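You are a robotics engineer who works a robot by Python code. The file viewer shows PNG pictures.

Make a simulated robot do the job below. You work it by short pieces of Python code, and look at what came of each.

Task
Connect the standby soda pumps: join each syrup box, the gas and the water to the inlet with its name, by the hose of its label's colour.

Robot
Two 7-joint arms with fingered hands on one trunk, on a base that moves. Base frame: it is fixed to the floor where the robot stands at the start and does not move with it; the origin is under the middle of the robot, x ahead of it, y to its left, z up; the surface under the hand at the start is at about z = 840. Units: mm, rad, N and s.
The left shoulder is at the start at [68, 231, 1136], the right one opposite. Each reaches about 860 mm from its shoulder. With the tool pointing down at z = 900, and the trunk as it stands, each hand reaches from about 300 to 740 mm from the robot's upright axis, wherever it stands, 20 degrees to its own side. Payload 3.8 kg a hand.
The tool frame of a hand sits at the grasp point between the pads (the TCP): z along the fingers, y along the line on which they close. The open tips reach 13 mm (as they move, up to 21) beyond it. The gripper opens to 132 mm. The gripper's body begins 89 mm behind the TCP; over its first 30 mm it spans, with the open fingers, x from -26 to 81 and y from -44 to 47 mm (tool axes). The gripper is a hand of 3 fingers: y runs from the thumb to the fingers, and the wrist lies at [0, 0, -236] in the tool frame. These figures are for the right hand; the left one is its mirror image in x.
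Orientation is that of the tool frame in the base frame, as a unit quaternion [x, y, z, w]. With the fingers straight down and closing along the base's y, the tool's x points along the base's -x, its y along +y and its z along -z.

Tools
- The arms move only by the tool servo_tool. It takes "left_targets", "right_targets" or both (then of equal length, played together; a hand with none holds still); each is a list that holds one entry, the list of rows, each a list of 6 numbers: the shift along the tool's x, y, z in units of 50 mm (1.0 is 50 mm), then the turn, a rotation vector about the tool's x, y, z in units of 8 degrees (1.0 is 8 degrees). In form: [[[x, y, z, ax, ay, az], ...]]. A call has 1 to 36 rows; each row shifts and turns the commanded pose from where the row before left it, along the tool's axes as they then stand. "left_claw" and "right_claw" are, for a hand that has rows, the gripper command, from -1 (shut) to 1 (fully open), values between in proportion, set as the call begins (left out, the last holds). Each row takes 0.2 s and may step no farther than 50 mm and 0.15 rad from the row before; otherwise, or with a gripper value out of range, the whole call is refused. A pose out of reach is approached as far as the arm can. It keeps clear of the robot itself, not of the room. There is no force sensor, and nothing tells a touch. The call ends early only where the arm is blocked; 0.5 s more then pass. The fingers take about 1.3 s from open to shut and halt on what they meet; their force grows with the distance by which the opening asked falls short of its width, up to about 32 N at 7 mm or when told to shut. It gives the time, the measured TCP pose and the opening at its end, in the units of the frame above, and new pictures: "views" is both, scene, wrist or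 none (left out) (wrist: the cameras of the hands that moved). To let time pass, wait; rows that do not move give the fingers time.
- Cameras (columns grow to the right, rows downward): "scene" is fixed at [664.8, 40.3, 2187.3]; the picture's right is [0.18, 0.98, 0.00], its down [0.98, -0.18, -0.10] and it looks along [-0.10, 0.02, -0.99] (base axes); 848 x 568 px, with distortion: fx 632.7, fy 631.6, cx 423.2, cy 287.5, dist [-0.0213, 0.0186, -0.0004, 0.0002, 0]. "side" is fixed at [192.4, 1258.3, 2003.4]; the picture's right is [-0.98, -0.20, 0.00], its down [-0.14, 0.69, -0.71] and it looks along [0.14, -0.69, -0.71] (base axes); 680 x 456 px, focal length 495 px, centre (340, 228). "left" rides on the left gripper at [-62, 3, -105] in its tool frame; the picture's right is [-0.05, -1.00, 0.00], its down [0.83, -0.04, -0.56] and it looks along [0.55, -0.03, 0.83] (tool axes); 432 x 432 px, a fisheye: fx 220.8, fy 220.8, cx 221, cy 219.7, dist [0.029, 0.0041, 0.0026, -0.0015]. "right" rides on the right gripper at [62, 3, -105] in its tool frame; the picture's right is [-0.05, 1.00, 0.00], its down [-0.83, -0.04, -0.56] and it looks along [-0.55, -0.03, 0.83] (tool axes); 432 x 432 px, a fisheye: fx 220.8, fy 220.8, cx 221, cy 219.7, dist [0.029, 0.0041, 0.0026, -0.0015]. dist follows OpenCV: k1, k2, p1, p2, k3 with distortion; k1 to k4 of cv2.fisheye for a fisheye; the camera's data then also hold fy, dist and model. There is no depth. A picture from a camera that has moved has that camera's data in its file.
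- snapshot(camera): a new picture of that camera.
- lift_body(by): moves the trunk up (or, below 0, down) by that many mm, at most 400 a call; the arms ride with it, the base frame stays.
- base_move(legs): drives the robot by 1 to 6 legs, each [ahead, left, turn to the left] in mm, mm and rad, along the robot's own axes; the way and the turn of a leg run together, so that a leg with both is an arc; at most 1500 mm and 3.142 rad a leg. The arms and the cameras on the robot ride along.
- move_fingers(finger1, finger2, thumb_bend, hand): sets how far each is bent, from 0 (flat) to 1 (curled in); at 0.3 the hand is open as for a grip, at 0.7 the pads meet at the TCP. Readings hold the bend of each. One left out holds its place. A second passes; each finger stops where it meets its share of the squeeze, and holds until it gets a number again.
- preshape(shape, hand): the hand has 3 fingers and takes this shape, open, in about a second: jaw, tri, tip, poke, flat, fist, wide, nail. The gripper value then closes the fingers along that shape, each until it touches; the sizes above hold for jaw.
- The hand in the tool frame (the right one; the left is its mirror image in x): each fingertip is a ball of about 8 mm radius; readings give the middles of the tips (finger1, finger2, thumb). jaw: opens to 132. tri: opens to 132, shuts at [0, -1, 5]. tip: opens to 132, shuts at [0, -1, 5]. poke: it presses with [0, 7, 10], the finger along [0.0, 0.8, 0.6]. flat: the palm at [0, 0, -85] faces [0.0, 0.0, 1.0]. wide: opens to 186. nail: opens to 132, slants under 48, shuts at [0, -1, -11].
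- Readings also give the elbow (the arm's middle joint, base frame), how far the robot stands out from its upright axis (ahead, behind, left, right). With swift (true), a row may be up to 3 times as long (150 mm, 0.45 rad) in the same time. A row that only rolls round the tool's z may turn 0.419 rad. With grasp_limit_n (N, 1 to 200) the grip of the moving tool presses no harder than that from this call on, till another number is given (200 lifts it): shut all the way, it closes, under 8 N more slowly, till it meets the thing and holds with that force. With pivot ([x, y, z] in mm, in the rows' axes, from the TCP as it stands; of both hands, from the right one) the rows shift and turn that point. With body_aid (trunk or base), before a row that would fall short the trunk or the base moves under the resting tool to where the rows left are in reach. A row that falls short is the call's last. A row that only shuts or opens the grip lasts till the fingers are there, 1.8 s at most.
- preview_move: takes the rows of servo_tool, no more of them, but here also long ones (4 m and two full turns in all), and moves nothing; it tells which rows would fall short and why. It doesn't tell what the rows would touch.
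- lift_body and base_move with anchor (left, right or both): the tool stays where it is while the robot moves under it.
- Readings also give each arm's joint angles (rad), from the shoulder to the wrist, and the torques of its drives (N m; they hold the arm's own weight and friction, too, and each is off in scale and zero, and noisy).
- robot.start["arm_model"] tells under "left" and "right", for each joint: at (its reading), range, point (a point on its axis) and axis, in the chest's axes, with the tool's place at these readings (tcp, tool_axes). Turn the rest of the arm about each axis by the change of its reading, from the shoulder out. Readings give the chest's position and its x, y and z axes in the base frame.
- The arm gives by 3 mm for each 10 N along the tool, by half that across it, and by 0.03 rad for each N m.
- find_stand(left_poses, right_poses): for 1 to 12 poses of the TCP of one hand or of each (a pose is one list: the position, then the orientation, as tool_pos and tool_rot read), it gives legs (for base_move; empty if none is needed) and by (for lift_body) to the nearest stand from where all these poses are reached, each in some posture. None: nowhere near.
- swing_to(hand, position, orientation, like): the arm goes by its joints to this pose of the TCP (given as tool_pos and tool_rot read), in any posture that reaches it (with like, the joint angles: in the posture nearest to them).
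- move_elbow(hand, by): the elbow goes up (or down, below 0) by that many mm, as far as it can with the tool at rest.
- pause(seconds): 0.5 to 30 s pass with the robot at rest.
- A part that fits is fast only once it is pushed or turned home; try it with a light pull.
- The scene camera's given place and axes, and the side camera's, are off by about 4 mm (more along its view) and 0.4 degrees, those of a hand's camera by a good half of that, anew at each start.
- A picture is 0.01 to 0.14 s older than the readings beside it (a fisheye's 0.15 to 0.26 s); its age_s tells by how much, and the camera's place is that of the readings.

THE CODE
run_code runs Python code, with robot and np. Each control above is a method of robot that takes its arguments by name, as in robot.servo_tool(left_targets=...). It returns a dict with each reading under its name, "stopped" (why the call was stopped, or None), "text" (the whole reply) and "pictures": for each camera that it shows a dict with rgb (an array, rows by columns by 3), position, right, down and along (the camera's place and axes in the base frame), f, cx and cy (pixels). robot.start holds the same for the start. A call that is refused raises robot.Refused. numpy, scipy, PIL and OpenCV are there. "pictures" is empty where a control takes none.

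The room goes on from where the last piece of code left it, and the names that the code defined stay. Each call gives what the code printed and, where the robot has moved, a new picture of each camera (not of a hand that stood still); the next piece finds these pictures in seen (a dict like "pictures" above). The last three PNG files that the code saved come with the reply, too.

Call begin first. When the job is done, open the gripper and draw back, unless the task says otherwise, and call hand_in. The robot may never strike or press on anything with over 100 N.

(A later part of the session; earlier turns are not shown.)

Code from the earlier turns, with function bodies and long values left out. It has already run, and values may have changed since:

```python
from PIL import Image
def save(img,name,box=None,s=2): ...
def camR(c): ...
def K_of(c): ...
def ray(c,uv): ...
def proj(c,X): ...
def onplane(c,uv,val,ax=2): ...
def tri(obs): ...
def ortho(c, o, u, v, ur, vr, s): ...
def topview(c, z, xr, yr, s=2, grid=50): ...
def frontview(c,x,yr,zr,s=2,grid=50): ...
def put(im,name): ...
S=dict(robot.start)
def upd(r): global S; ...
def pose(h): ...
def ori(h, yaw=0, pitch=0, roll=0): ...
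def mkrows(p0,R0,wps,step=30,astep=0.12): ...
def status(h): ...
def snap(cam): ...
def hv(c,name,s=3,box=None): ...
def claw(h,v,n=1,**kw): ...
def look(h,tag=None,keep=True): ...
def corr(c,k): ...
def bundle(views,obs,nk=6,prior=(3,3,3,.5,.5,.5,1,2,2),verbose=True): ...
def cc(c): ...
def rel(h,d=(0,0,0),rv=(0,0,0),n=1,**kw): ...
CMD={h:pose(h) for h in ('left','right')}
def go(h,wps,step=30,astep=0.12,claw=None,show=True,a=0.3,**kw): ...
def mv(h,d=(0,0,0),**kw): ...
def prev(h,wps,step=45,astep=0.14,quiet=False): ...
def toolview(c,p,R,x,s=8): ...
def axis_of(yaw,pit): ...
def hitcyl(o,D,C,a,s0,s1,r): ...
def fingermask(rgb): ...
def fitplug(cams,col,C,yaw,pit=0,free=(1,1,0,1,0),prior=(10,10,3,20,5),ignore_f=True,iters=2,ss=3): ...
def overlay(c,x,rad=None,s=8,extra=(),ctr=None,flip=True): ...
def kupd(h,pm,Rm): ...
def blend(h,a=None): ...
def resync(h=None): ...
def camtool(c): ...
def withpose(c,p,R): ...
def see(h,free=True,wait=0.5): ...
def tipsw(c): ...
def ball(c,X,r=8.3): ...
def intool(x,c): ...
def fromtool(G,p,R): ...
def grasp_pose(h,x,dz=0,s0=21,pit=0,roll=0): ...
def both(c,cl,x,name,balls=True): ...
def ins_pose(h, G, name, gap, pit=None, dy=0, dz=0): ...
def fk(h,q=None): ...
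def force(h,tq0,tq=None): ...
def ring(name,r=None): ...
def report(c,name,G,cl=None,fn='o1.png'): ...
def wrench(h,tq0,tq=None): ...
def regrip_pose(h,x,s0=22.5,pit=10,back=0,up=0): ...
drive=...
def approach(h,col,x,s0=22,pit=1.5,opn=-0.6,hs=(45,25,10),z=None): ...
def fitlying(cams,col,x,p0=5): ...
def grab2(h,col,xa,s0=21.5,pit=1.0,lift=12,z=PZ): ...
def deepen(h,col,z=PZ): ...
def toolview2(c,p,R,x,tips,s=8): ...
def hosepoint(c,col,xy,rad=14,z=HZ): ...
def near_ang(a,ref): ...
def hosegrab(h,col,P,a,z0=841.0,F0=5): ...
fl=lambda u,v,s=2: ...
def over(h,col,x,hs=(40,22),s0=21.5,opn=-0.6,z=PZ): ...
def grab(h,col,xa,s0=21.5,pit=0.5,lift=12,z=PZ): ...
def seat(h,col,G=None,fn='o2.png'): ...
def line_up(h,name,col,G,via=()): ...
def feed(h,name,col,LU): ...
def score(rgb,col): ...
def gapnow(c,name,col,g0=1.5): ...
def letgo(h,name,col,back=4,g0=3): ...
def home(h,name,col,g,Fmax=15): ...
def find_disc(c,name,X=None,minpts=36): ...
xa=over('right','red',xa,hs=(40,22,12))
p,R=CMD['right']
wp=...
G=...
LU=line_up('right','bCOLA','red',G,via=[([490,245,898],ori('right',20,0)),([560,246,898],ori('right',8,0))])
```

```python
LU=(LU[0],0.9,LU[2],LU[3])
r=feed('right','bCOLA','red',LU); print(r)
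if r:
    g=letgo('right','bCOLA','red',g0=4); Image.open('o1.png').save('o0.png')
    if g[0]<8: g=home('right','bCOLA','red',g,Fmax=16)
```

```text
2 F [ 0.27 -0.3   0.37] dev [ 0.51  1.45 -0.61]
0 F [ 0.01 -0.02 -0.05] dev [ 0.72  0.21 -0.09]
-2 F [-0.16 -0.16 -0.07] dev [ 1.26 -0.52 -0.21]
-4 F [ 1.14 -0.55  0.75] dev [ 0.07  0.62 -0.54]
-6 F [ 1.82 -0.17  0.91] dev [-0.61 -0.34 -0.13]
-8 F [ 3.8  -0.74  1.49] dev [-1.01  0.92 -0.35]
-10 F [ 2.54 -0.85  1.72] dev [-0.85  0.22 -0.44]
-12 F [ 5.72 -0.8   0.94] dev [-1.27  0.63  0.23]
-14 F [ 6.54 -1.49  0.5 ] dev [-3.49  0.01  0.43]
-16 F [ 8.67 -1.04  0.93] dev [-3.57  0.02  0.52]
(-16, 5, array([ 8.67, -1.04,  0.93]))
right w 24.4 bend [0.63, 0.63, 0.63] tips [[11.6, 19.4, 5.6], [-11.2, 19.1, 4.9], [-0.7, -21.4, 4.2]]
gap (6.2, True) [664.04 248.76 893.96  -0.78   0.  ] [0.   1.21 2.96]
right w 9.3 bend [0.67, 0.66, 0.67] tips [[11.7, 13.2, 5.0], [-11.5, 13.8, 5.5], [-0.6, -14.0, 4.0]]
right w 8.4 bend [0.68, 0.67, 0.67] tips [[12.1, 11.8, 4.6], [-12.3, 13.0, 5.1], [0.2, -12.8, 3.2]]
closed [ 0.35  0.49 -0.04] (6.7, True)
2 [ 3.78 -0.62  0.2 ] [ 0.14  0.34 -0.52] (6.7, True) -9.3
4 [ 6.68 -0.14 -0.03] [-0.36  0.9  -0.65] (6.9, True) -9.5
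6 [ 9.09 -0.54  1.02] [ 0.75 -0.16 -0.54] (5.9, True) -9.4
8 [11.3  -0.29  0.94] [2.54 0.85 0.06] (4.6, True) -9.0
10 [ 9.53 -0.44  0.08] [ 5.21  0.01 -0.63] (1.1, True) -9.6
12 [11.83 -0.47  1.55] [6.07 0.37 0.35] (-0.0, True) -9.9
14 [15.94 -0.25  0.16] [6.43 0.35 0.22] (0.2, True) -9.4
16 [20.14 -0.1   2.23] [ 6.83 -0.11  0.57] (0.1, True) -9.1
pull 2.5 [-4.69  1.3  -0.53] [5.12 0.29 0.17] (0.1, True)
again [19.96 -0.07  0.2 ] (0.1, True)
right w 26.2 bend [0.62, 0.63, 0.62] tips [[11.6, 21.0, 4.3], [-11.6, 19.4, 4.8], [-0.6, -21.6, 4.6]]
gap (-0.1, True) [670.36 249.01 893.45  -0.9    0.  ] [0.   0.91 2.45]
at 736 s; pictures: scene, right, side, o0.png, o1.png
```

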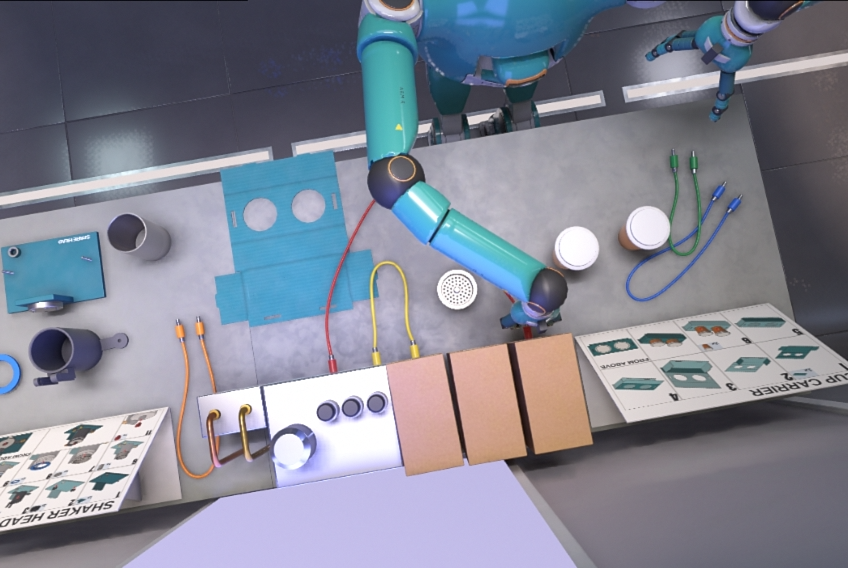

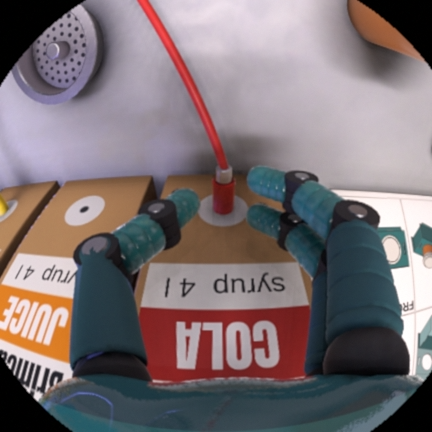

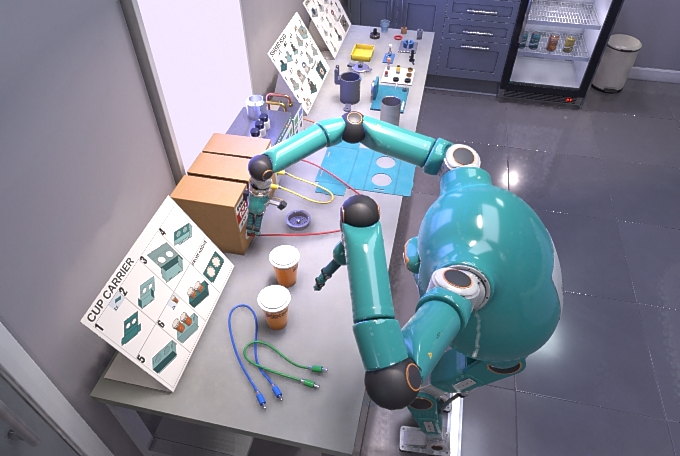

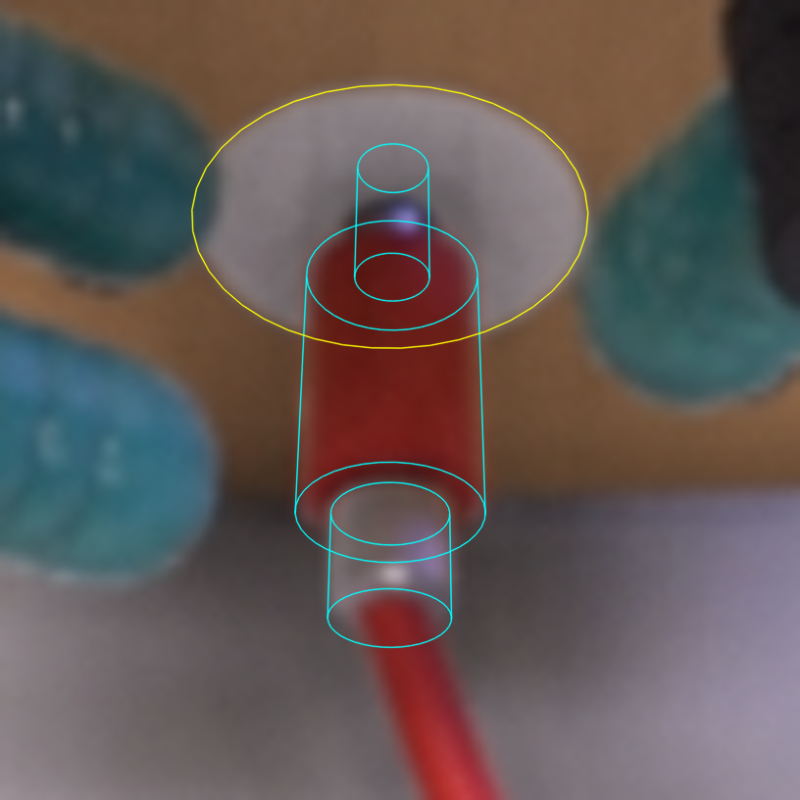

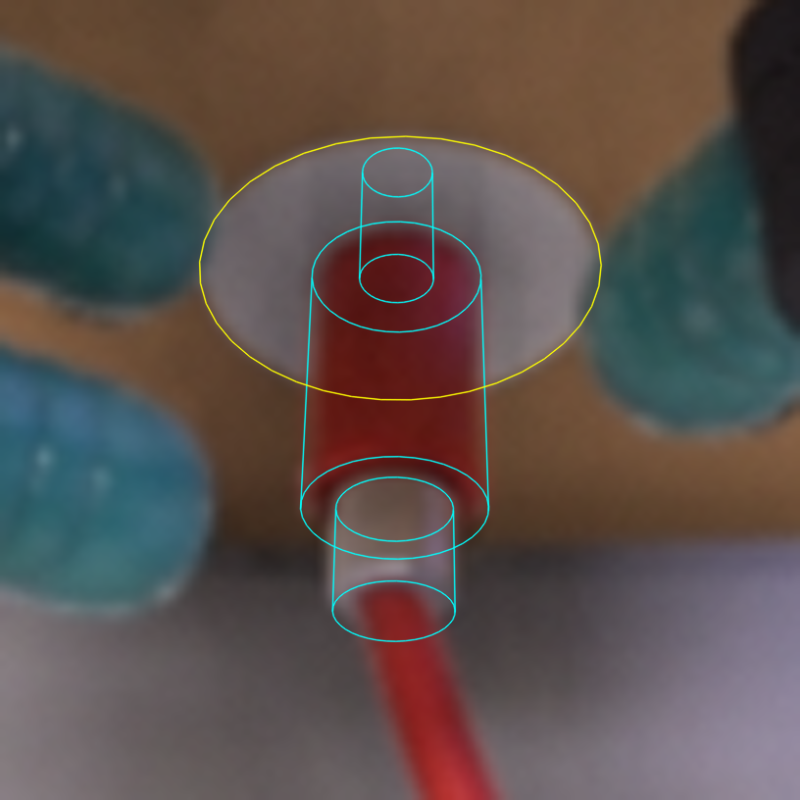

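```python
go('right',[([600,245,1020],ori('right',0,5)),([450,250,1090],ori('right',-20,0))])
wp=[([280,500,1150],ori('left',-60,10))]
if prev('left',wp): go('left',wp)
print(S['stands out'])
drive([[0,255,0]])
go('left',[([250,900,1170],ori('left',-60,10))]) if prev('left',[([250,900,1170],ori('left',-60,10))]) else None
wp=[([480,600,1060],ori('right',-20,0)),([500,665,990],ori('right',-20,0))]
if prev('right',wp):
    go('right',wp,claw=0.5); c=see('right')
    put(topview(c,845,(320,680),(460,800),s=3,grid=20),'top.png')
```

```text
right pos [ 451.5  250.3 1090.3] yaw/roll/pitch [-19.92   0.11  -0.02] w 26.3 q [ 2.46  0.99 -1.5   1.7   2.12 -1.63  0.01] elbow [327.6, -20.6, 1295.3] t 738.0
2 rows: every row is in reach
left pos [ 277.3  500.6 1150.4] yaw/roll/pitch [-60.11   0.25  10.06] w 131.9 q [ 2.21  1.49 -0.76  2.28 -0.74  1.78  2.07] elbow [238.4, 805.7, 1257.2] t 739.1
[497.0, 280.0, 553.0, 409.0]
base [3.2, 574.0, -0.0] chest [32.5, 573.7, 1109.6]
4 rows: every row is in reach
left pos [ 249.6  898.7 1169.7] yaw/roll/pitch [-60.03   0.05  10.18] w 131.9 q [ 2.04  2.09 -0.7   2.17 -0.65  1.94  1.44] elbow [65.7, 1113.5, 1226.3] t 744.1
6 rows: every row is in reach
right pos [499.6 665.6 988.9] yaw/roll/pitch [-19.81  -0.11   0.02] w 98.1 q [ 2.35  0.43 -1.59  1.22  2.03 -1.47  0.  ] elbow [373.2, 395.6, 1243.6] t 746.2
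at 747 s; pictures: scene, right, left, side, top.png
```

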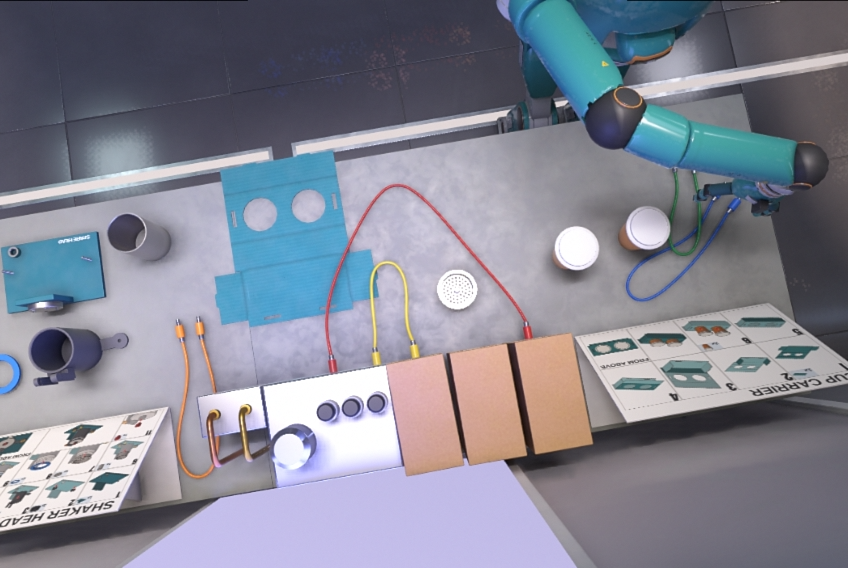

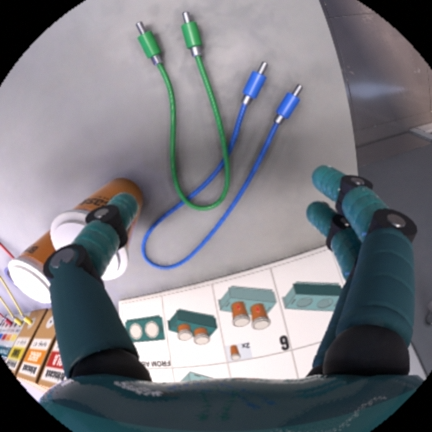

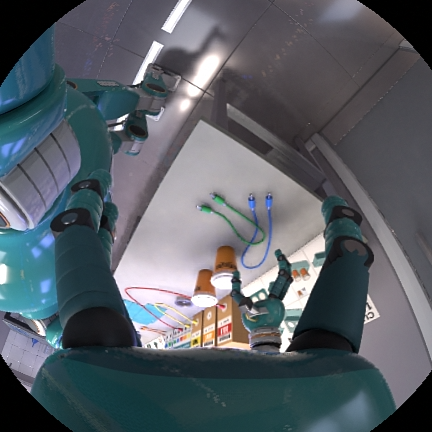

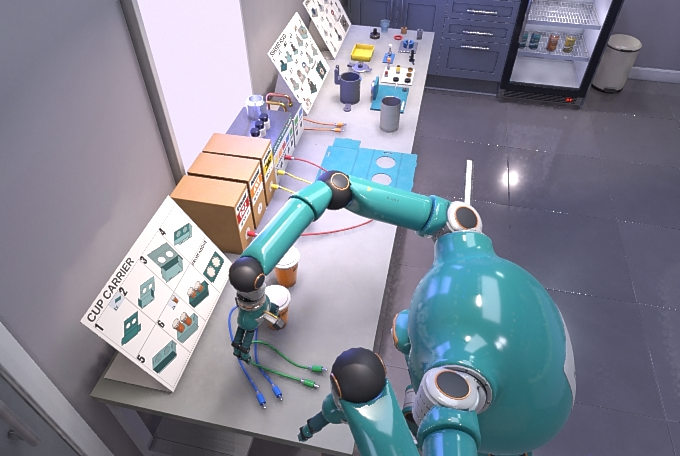

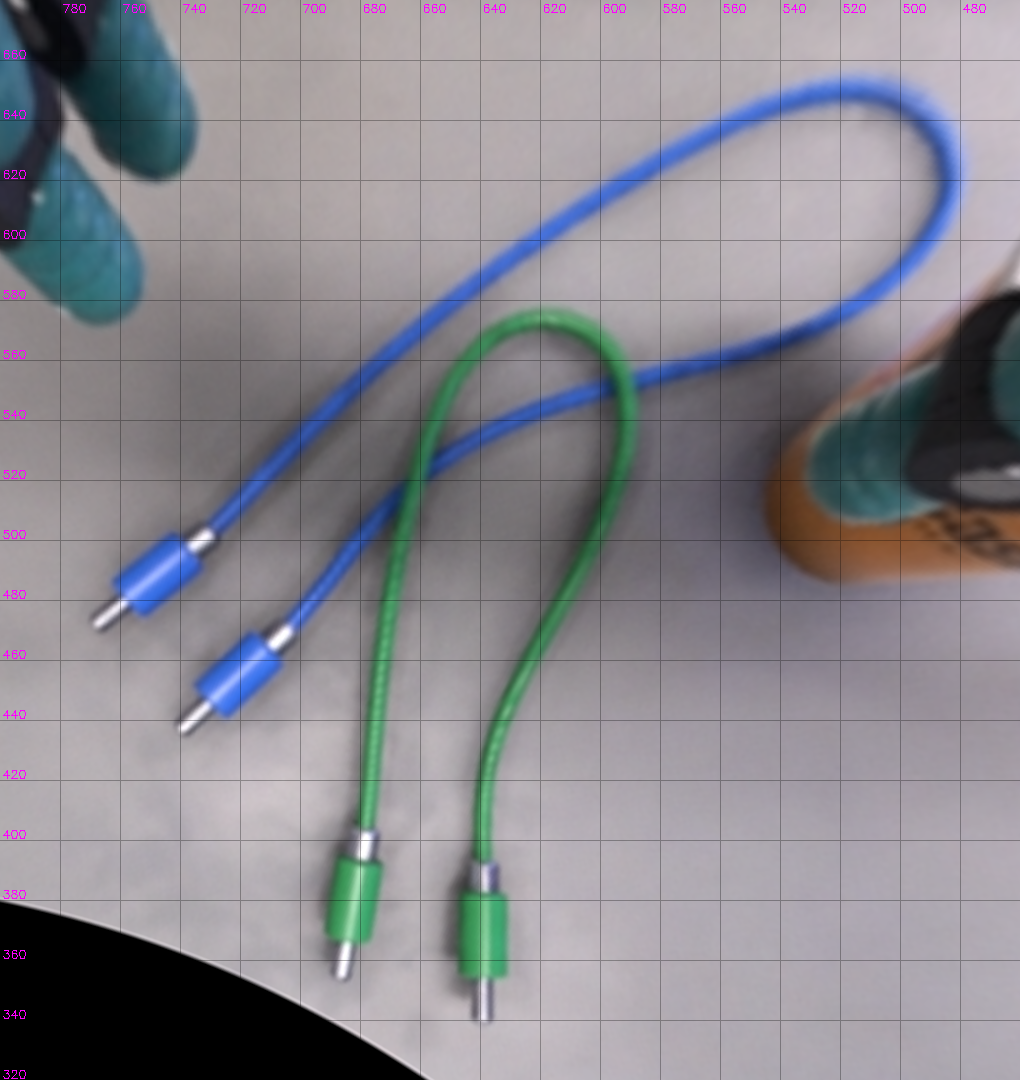

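```python
c0=c
upd(robot.preshape(shape='nail',hand='right'))
wp=[([540,650,1000],ori('right',-90,0)),([571,621,900],ori('right',-90,0))]
if prev('right',wp):
    go('right',wp[:1],claw=-0.66); upd(robot.pause(seconds=1)); go('right',wp[1:],step=15); c=see('right')
    for z in (844,847,850,853):
        print(z,hosepoint(c0,'green',[572,619],z=z),hosepoint(c,'green',[572,619],z=z))
    put(topview(c,848,(500,640),(540,700),s=6,grid=20),'top.png')
```

```text
12 rows: every row is in reach
right pos [ 540.1  649.8 1001.8] yaw/roll/pitch [-90.     0.16  -0.  ] w 21.7 q [ 2.38  0.41 -1.69  1.04  2.11 -1.48  1.05] elbow [370.6, 403.9, 1248.0] t 750.3
right pos [571.1 622.6 900.3] yaw/roll/pitch [-89.84   0.16   0.  ] w 21.8 q [ 2.24  0.41 -1.8   1.04  2.06 -1.32  0.99] elbow [388.7, 395.6, 1197.9] t 753.4
844 (array([573.92, 619.01, 844.  ]), np.float64(90.39799059071446)) (array([570.72, 619.03, 844.  ]), np.float64(88.65161572540414))
847 (array([572.37, 618.99, 847.  ]), np.float64(88.76198239858383)) (array([570.68, 619.08, 847.  ]), np.float64(86.34908439436985))
850 (array([570.8 , 619.06, 850.  ]), np.float64(87.17003542902634)) (array([570.59, 619.15, 850.  ]), np.float64(83.98513560419023))
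853 (array([569.21, 619.19, 853.  ]), np.float64(85.7005621345582)) (array([570.47, 619.22, 853.  ]), np.float64(81.69338620601546))
at 754 s; pictures: scene, right, side, top.png
```

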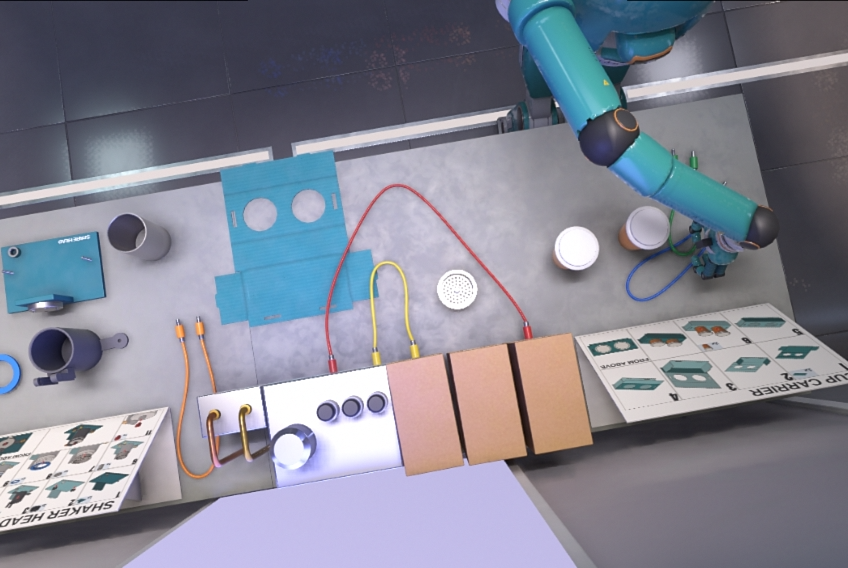

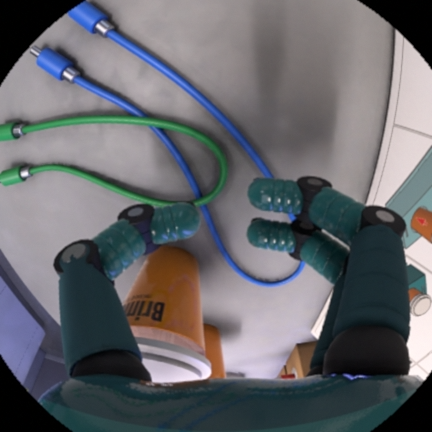

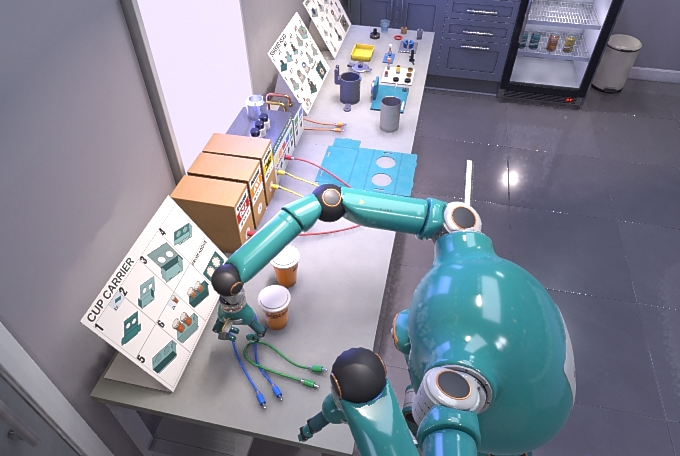

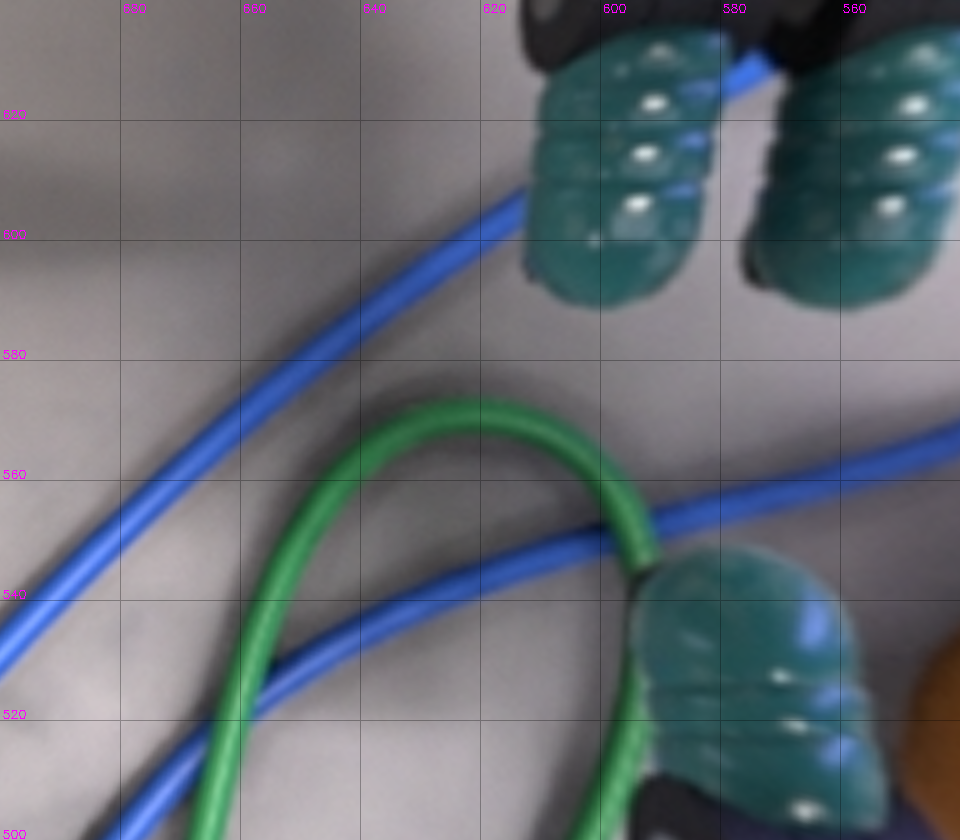

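```python
h='right'; R=ori(h,-93,0)
go(h,[([570,619,865],R)],claw=-0.73,step=10,show=False); upd(robot.pause(seconds=1)); c=see(h); tq=c['tq']
o=hosepoint(c,'green',[570.5,619],z=850.5); print(o); P=o[0]
for z in (850,846,844,842.5):
    go(h,[([P[0]-0.5,P[1],z],R)],step=4,a=0,show=False); c=see(h,free=False); F=force(h,tq); print(z,F)
    if F[2]<-2.5: break
claw(h,-1,n=6,grasp_limit_n=5); mv(h,(0,0,32),step=8,a=0,show=False); claw(h,-1,n=2,grasp_limit_n=8)
c=see(h); print(c['tips']); save(c['rgb'][::-1,::-1][100:360,80:340].copy(),'o2.png',s=3)
```

```text
(array([570.91, 618.95, 850.5 ]), np.float64(82.37179197993244))
850 [-0.04  0.02  0.84]
846 [-0.02 -0.12  0.21]
844 [-0.46  0.09  0.17]
842.5 [ 0.07  0.15 -0.14]
right w 0.3 bend [0.75, 0.75, 0.85] tips [[11.5, 5.5, -9.2], [-12.3, 4.7, -8.5], [0.1, -9.9, -9.6]]
right w 0.3 bend [0.75, 0.75, 0.85] tips [[11.5, 5.5, -9.2], [-12.3, 4.7, -8.5], [0.5, -9.1, -10.2]]
[[ 11.5   5.5  -9.2]
 [-12.3   4.7  -8.5]
 [  0.5  -9.1 -10.2]]
at 766 s; pictures: scene, right, side, o2.png
```

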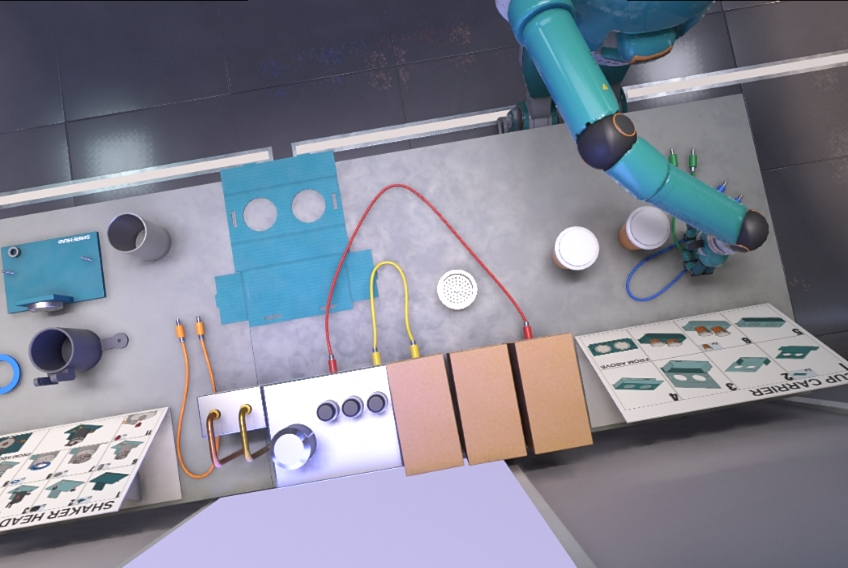

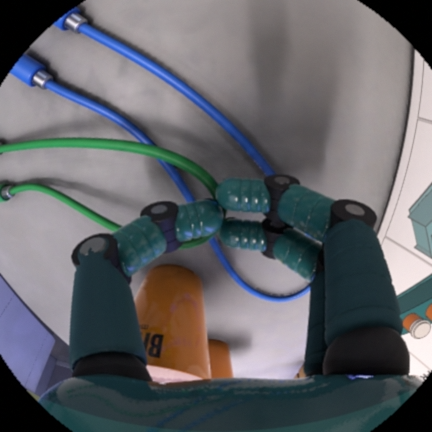

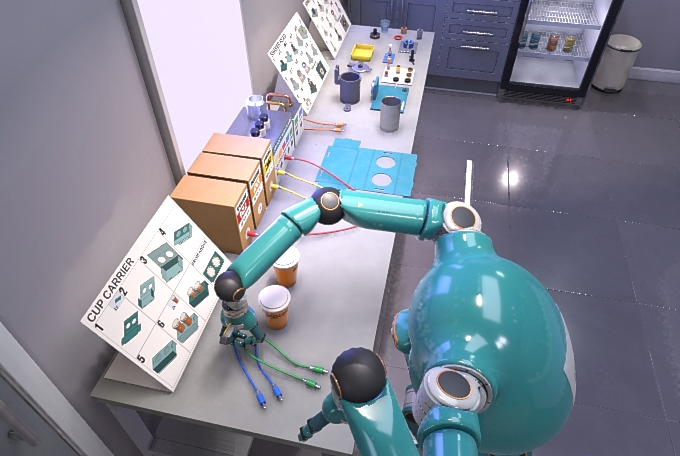

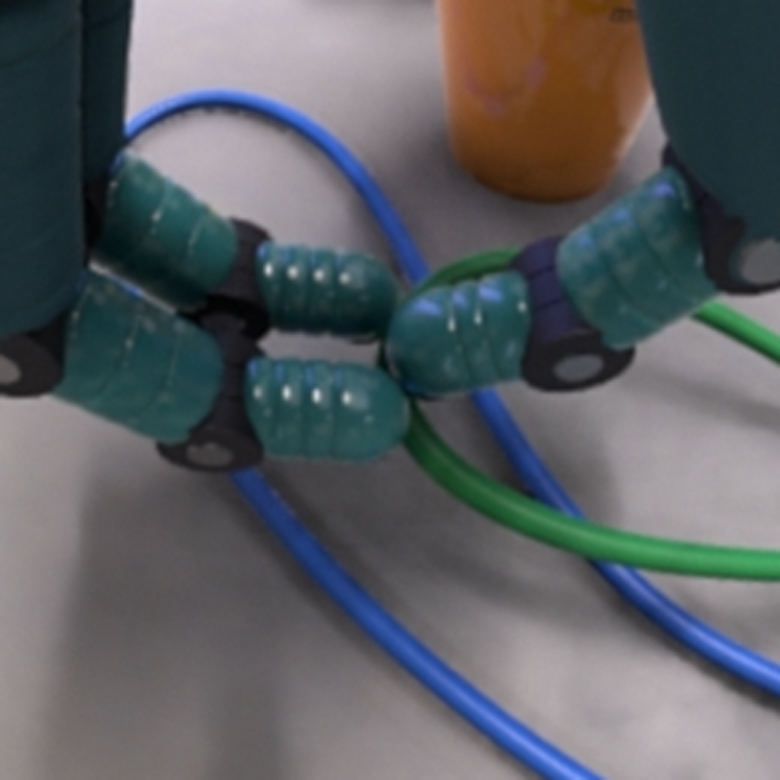

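```python
wp=[([545,635,940],ori(h,-93,0)),([480,650,1020],ori(h,-93,0)),([400,665,1100],ori(h,-110,0)),([350,700,1105],ori(h,-178,0))]
if prev(h,wp):
    go(h,wp[:2],step=8); c=see(h); print(c['tips'][:,1])
    if c['tips'][2,1]<-7:
        go(h,wp[2:],step=8,astep=0.08); c=see(h,wait=1); print(c['tips'][:,1]); hv(c,'r.png',s=2)
```

```text
17 rows: every row is in reach
right pos [ 482.   648.5 1020.2] yaw/roll/pitch [-92.92  -0.08   0.08] w 0.3 q [ 2.48  0.51 -1.7   1.32  2.17 -1.42  1.27] elbow [358.9, 381.7, 1286.3] t 771.3
[ 5.5  4.7 -8.9]
right pos [ 349.6  701.  1104.8] yaw/roll/pitch [-178.28   -0.      0.23] w 0.3 q [ 2.78  0.47 -1.67  1.48  2.43 -1.42  2.98] elbow [290.7, 410.6, 1365.2] t 778.5
[ 5.5  4.7 -8.9]
at 781 s; pictures: scene, right, side, r.png
```

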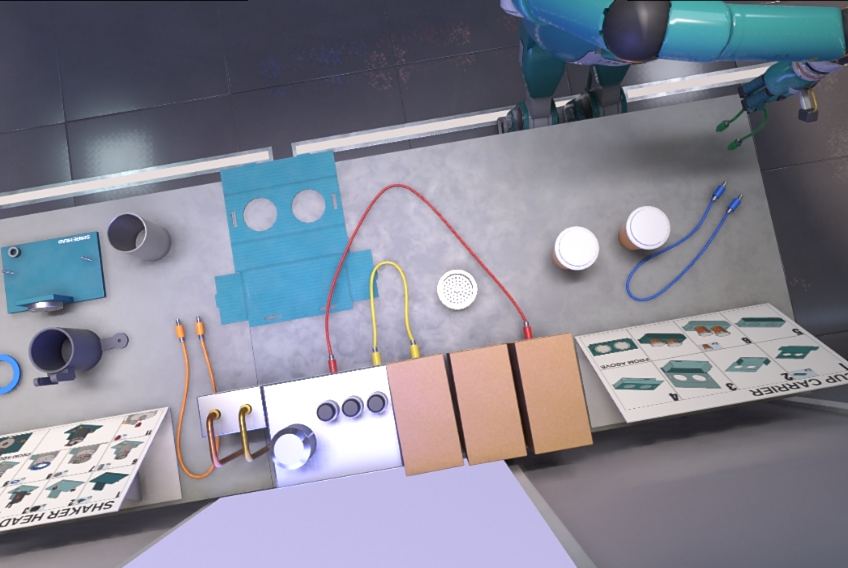

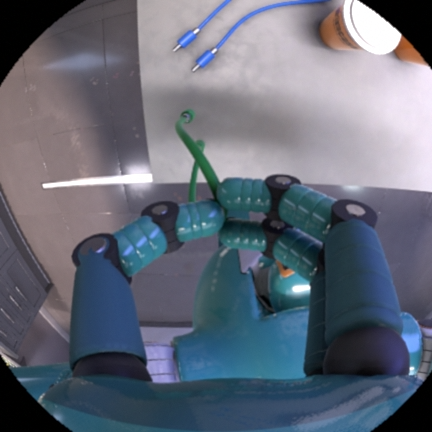

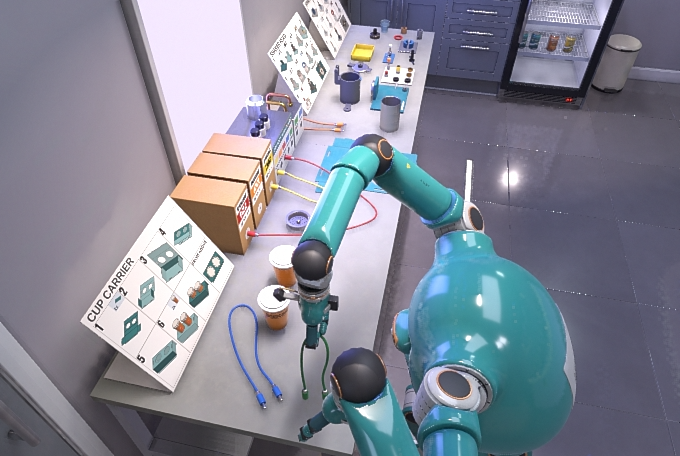

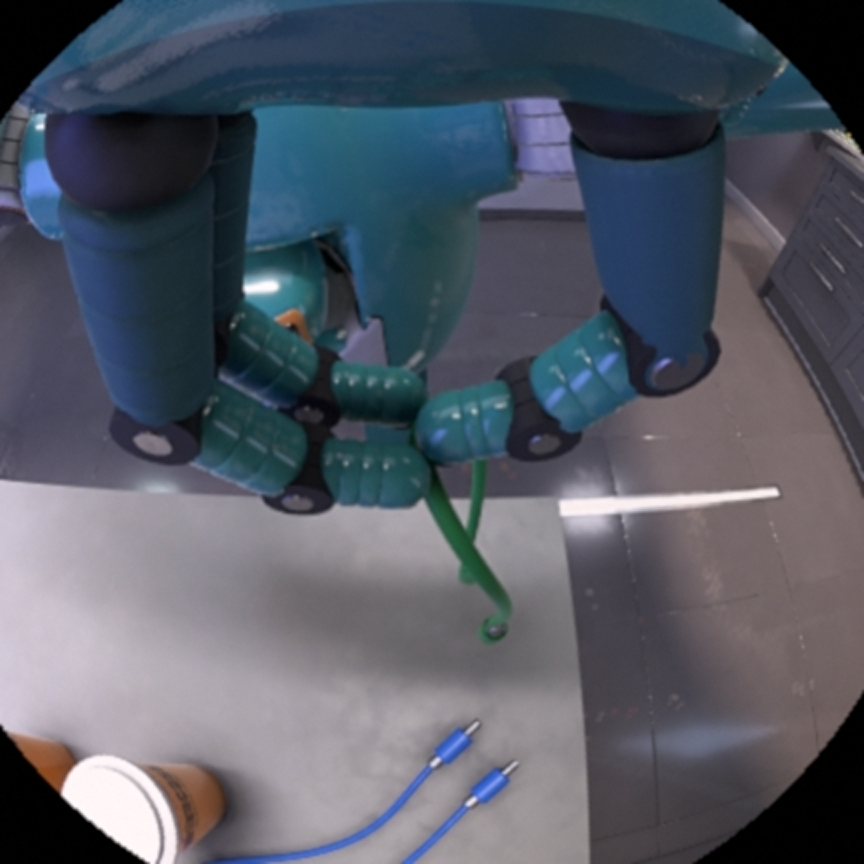

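```python
R=ori(h,-172,0)
wp=[([350,650,1100],R),([350,650,1066],R),([350,600,1040],R),([350,545,1005],R),([350,495,960],R),([350,465,910],R),([350,455,868],R),([350,455,845],R)]
if prev(h,wp):
    go(h,wp,step=8); claw(h,-0.66,n=5); mv(h,(0,0,60),step=10,show=False)
    wp=[([370,480,1060],ori(h,-140,0)),([560,540,1075],ori(h,-90,0))]
    if prev(h,wp): go(h,wp)
    c=see(h); s=snap('scene'); put(topview(s,846,(200,750),(300,830),s=2),'top.png')
```

```text
13 rows: every row is in reach
right pos [349.8 455.1 843.7] yaw/roll/pitch [-171.98   -0.11   -0.01] w 0.3 q [ 2.69  0.74 -2.47  2.32  1.82 -0.5   3.01] elbow [318.8, 306.1, 1336.5] t 793.7
right w 21.4 bend [0.69, 0.69, 0.52] tips [[11.8, 18.3, -11.4], [-11.9, 18.6, -11.1], [0.5, -20.7, -11.8]]
11 rows: every row is in reach
right pos [ 561.1  538.8 1076.2] yaw/roll/pitch [-90.     0.08   0.24] w 21.4 q [ 2.39  0.69 -1.61  1.14  2.08 -1.64  0.93] elbow [363.7, 320.0, 1276.8] t 801.0
at 801 s; pictures: scene, right, side, top.png
```

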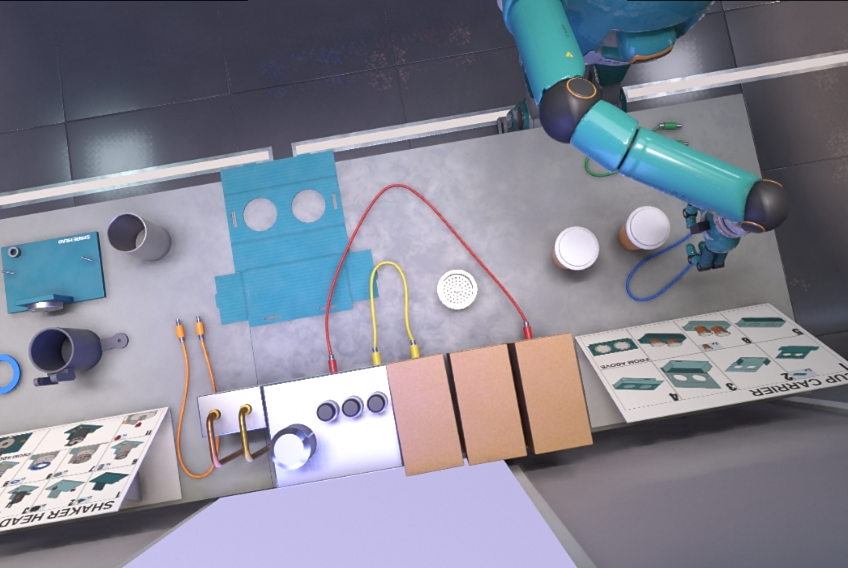

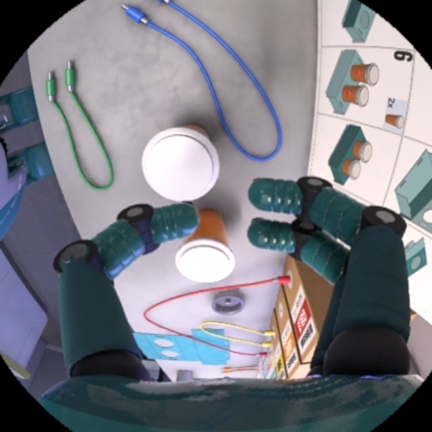

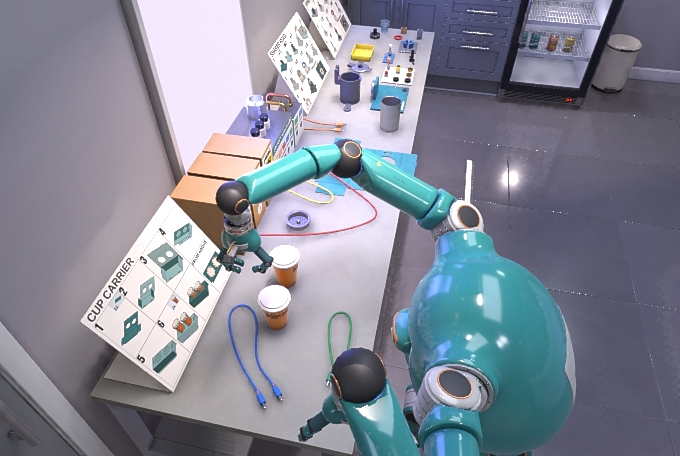

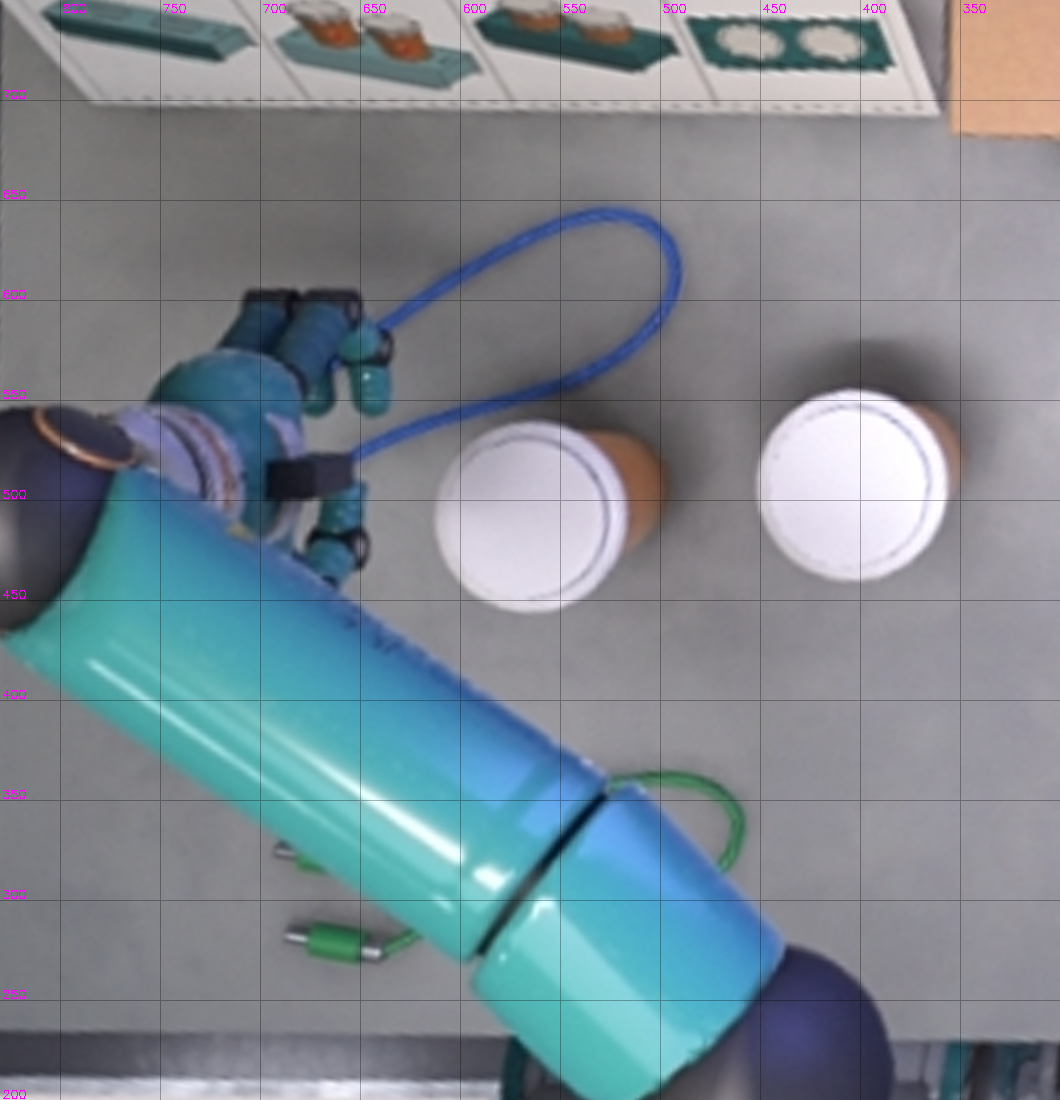

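```python
o=hosepoint(c,'blue',[638,489]); print(o)
P=o[0]; a=near_ang(o[1],-147); print(P,a)
wp=[([P[0]-5,P[1],1050],ori(h,a,0)),([P[0],P[1],890],ori(h,a,0))]
if prev(h,wp):
    go(h,wp,step=20); c=see(h); hv(c,'r.png',s=2)
    P,a=hosegrab(h,'blue',P,a); claw(h,-1,n=2,grasp_limit_n=8)
```

```text
(array([637.47, 489.71, 844.  ]), np.float64(-143.1139456513898))
[637.47 489.71 844.  ] -143.1139456513898
11 rows: every row is in reach
right pos [635.2 490.4 889.9] yaw/roll/pitch [-142.91   -0.07   -0.15] w 21.4 q [ 2.14  0.61 -1.82  0.96  2.04 -1.33  1.63] elbow [398.1, 318.0, 1183.6] t 805.2
hose [637.33 489.89 844.  ] -143.44060904653415
0 F [-0.16  0.07 -0.35] z 840.7
-2 F [-0.13 -0.36 -0.42] z 839.7
-3.5 F [-0.01  0.17 -1.28] z 836.9
-5 F [-0.32  0.46 -2.67] z 837.3
right w 0.2 bend [0.75, 0.75, 0.87] tips [[11.9, 5.5, -10.5], [-12.3, 5.2, -10.7], [-0.2, -11.0, -11.2]]
w 0.2 [[ 11.9   5.5 -10.5]
 [-12.3   5.2 -10.7]
 [  0.2 -10.5 -10.6]]
right w 0.2 bend [0.75, 0.75, 0.87] tips [[11.9, 5.5, -10.5], [-12.3, 5.2, -10.7], [0.2, -10.5, -10.6]]
at 817 s; pictures: scene, right, side, r.png, o2.png
```

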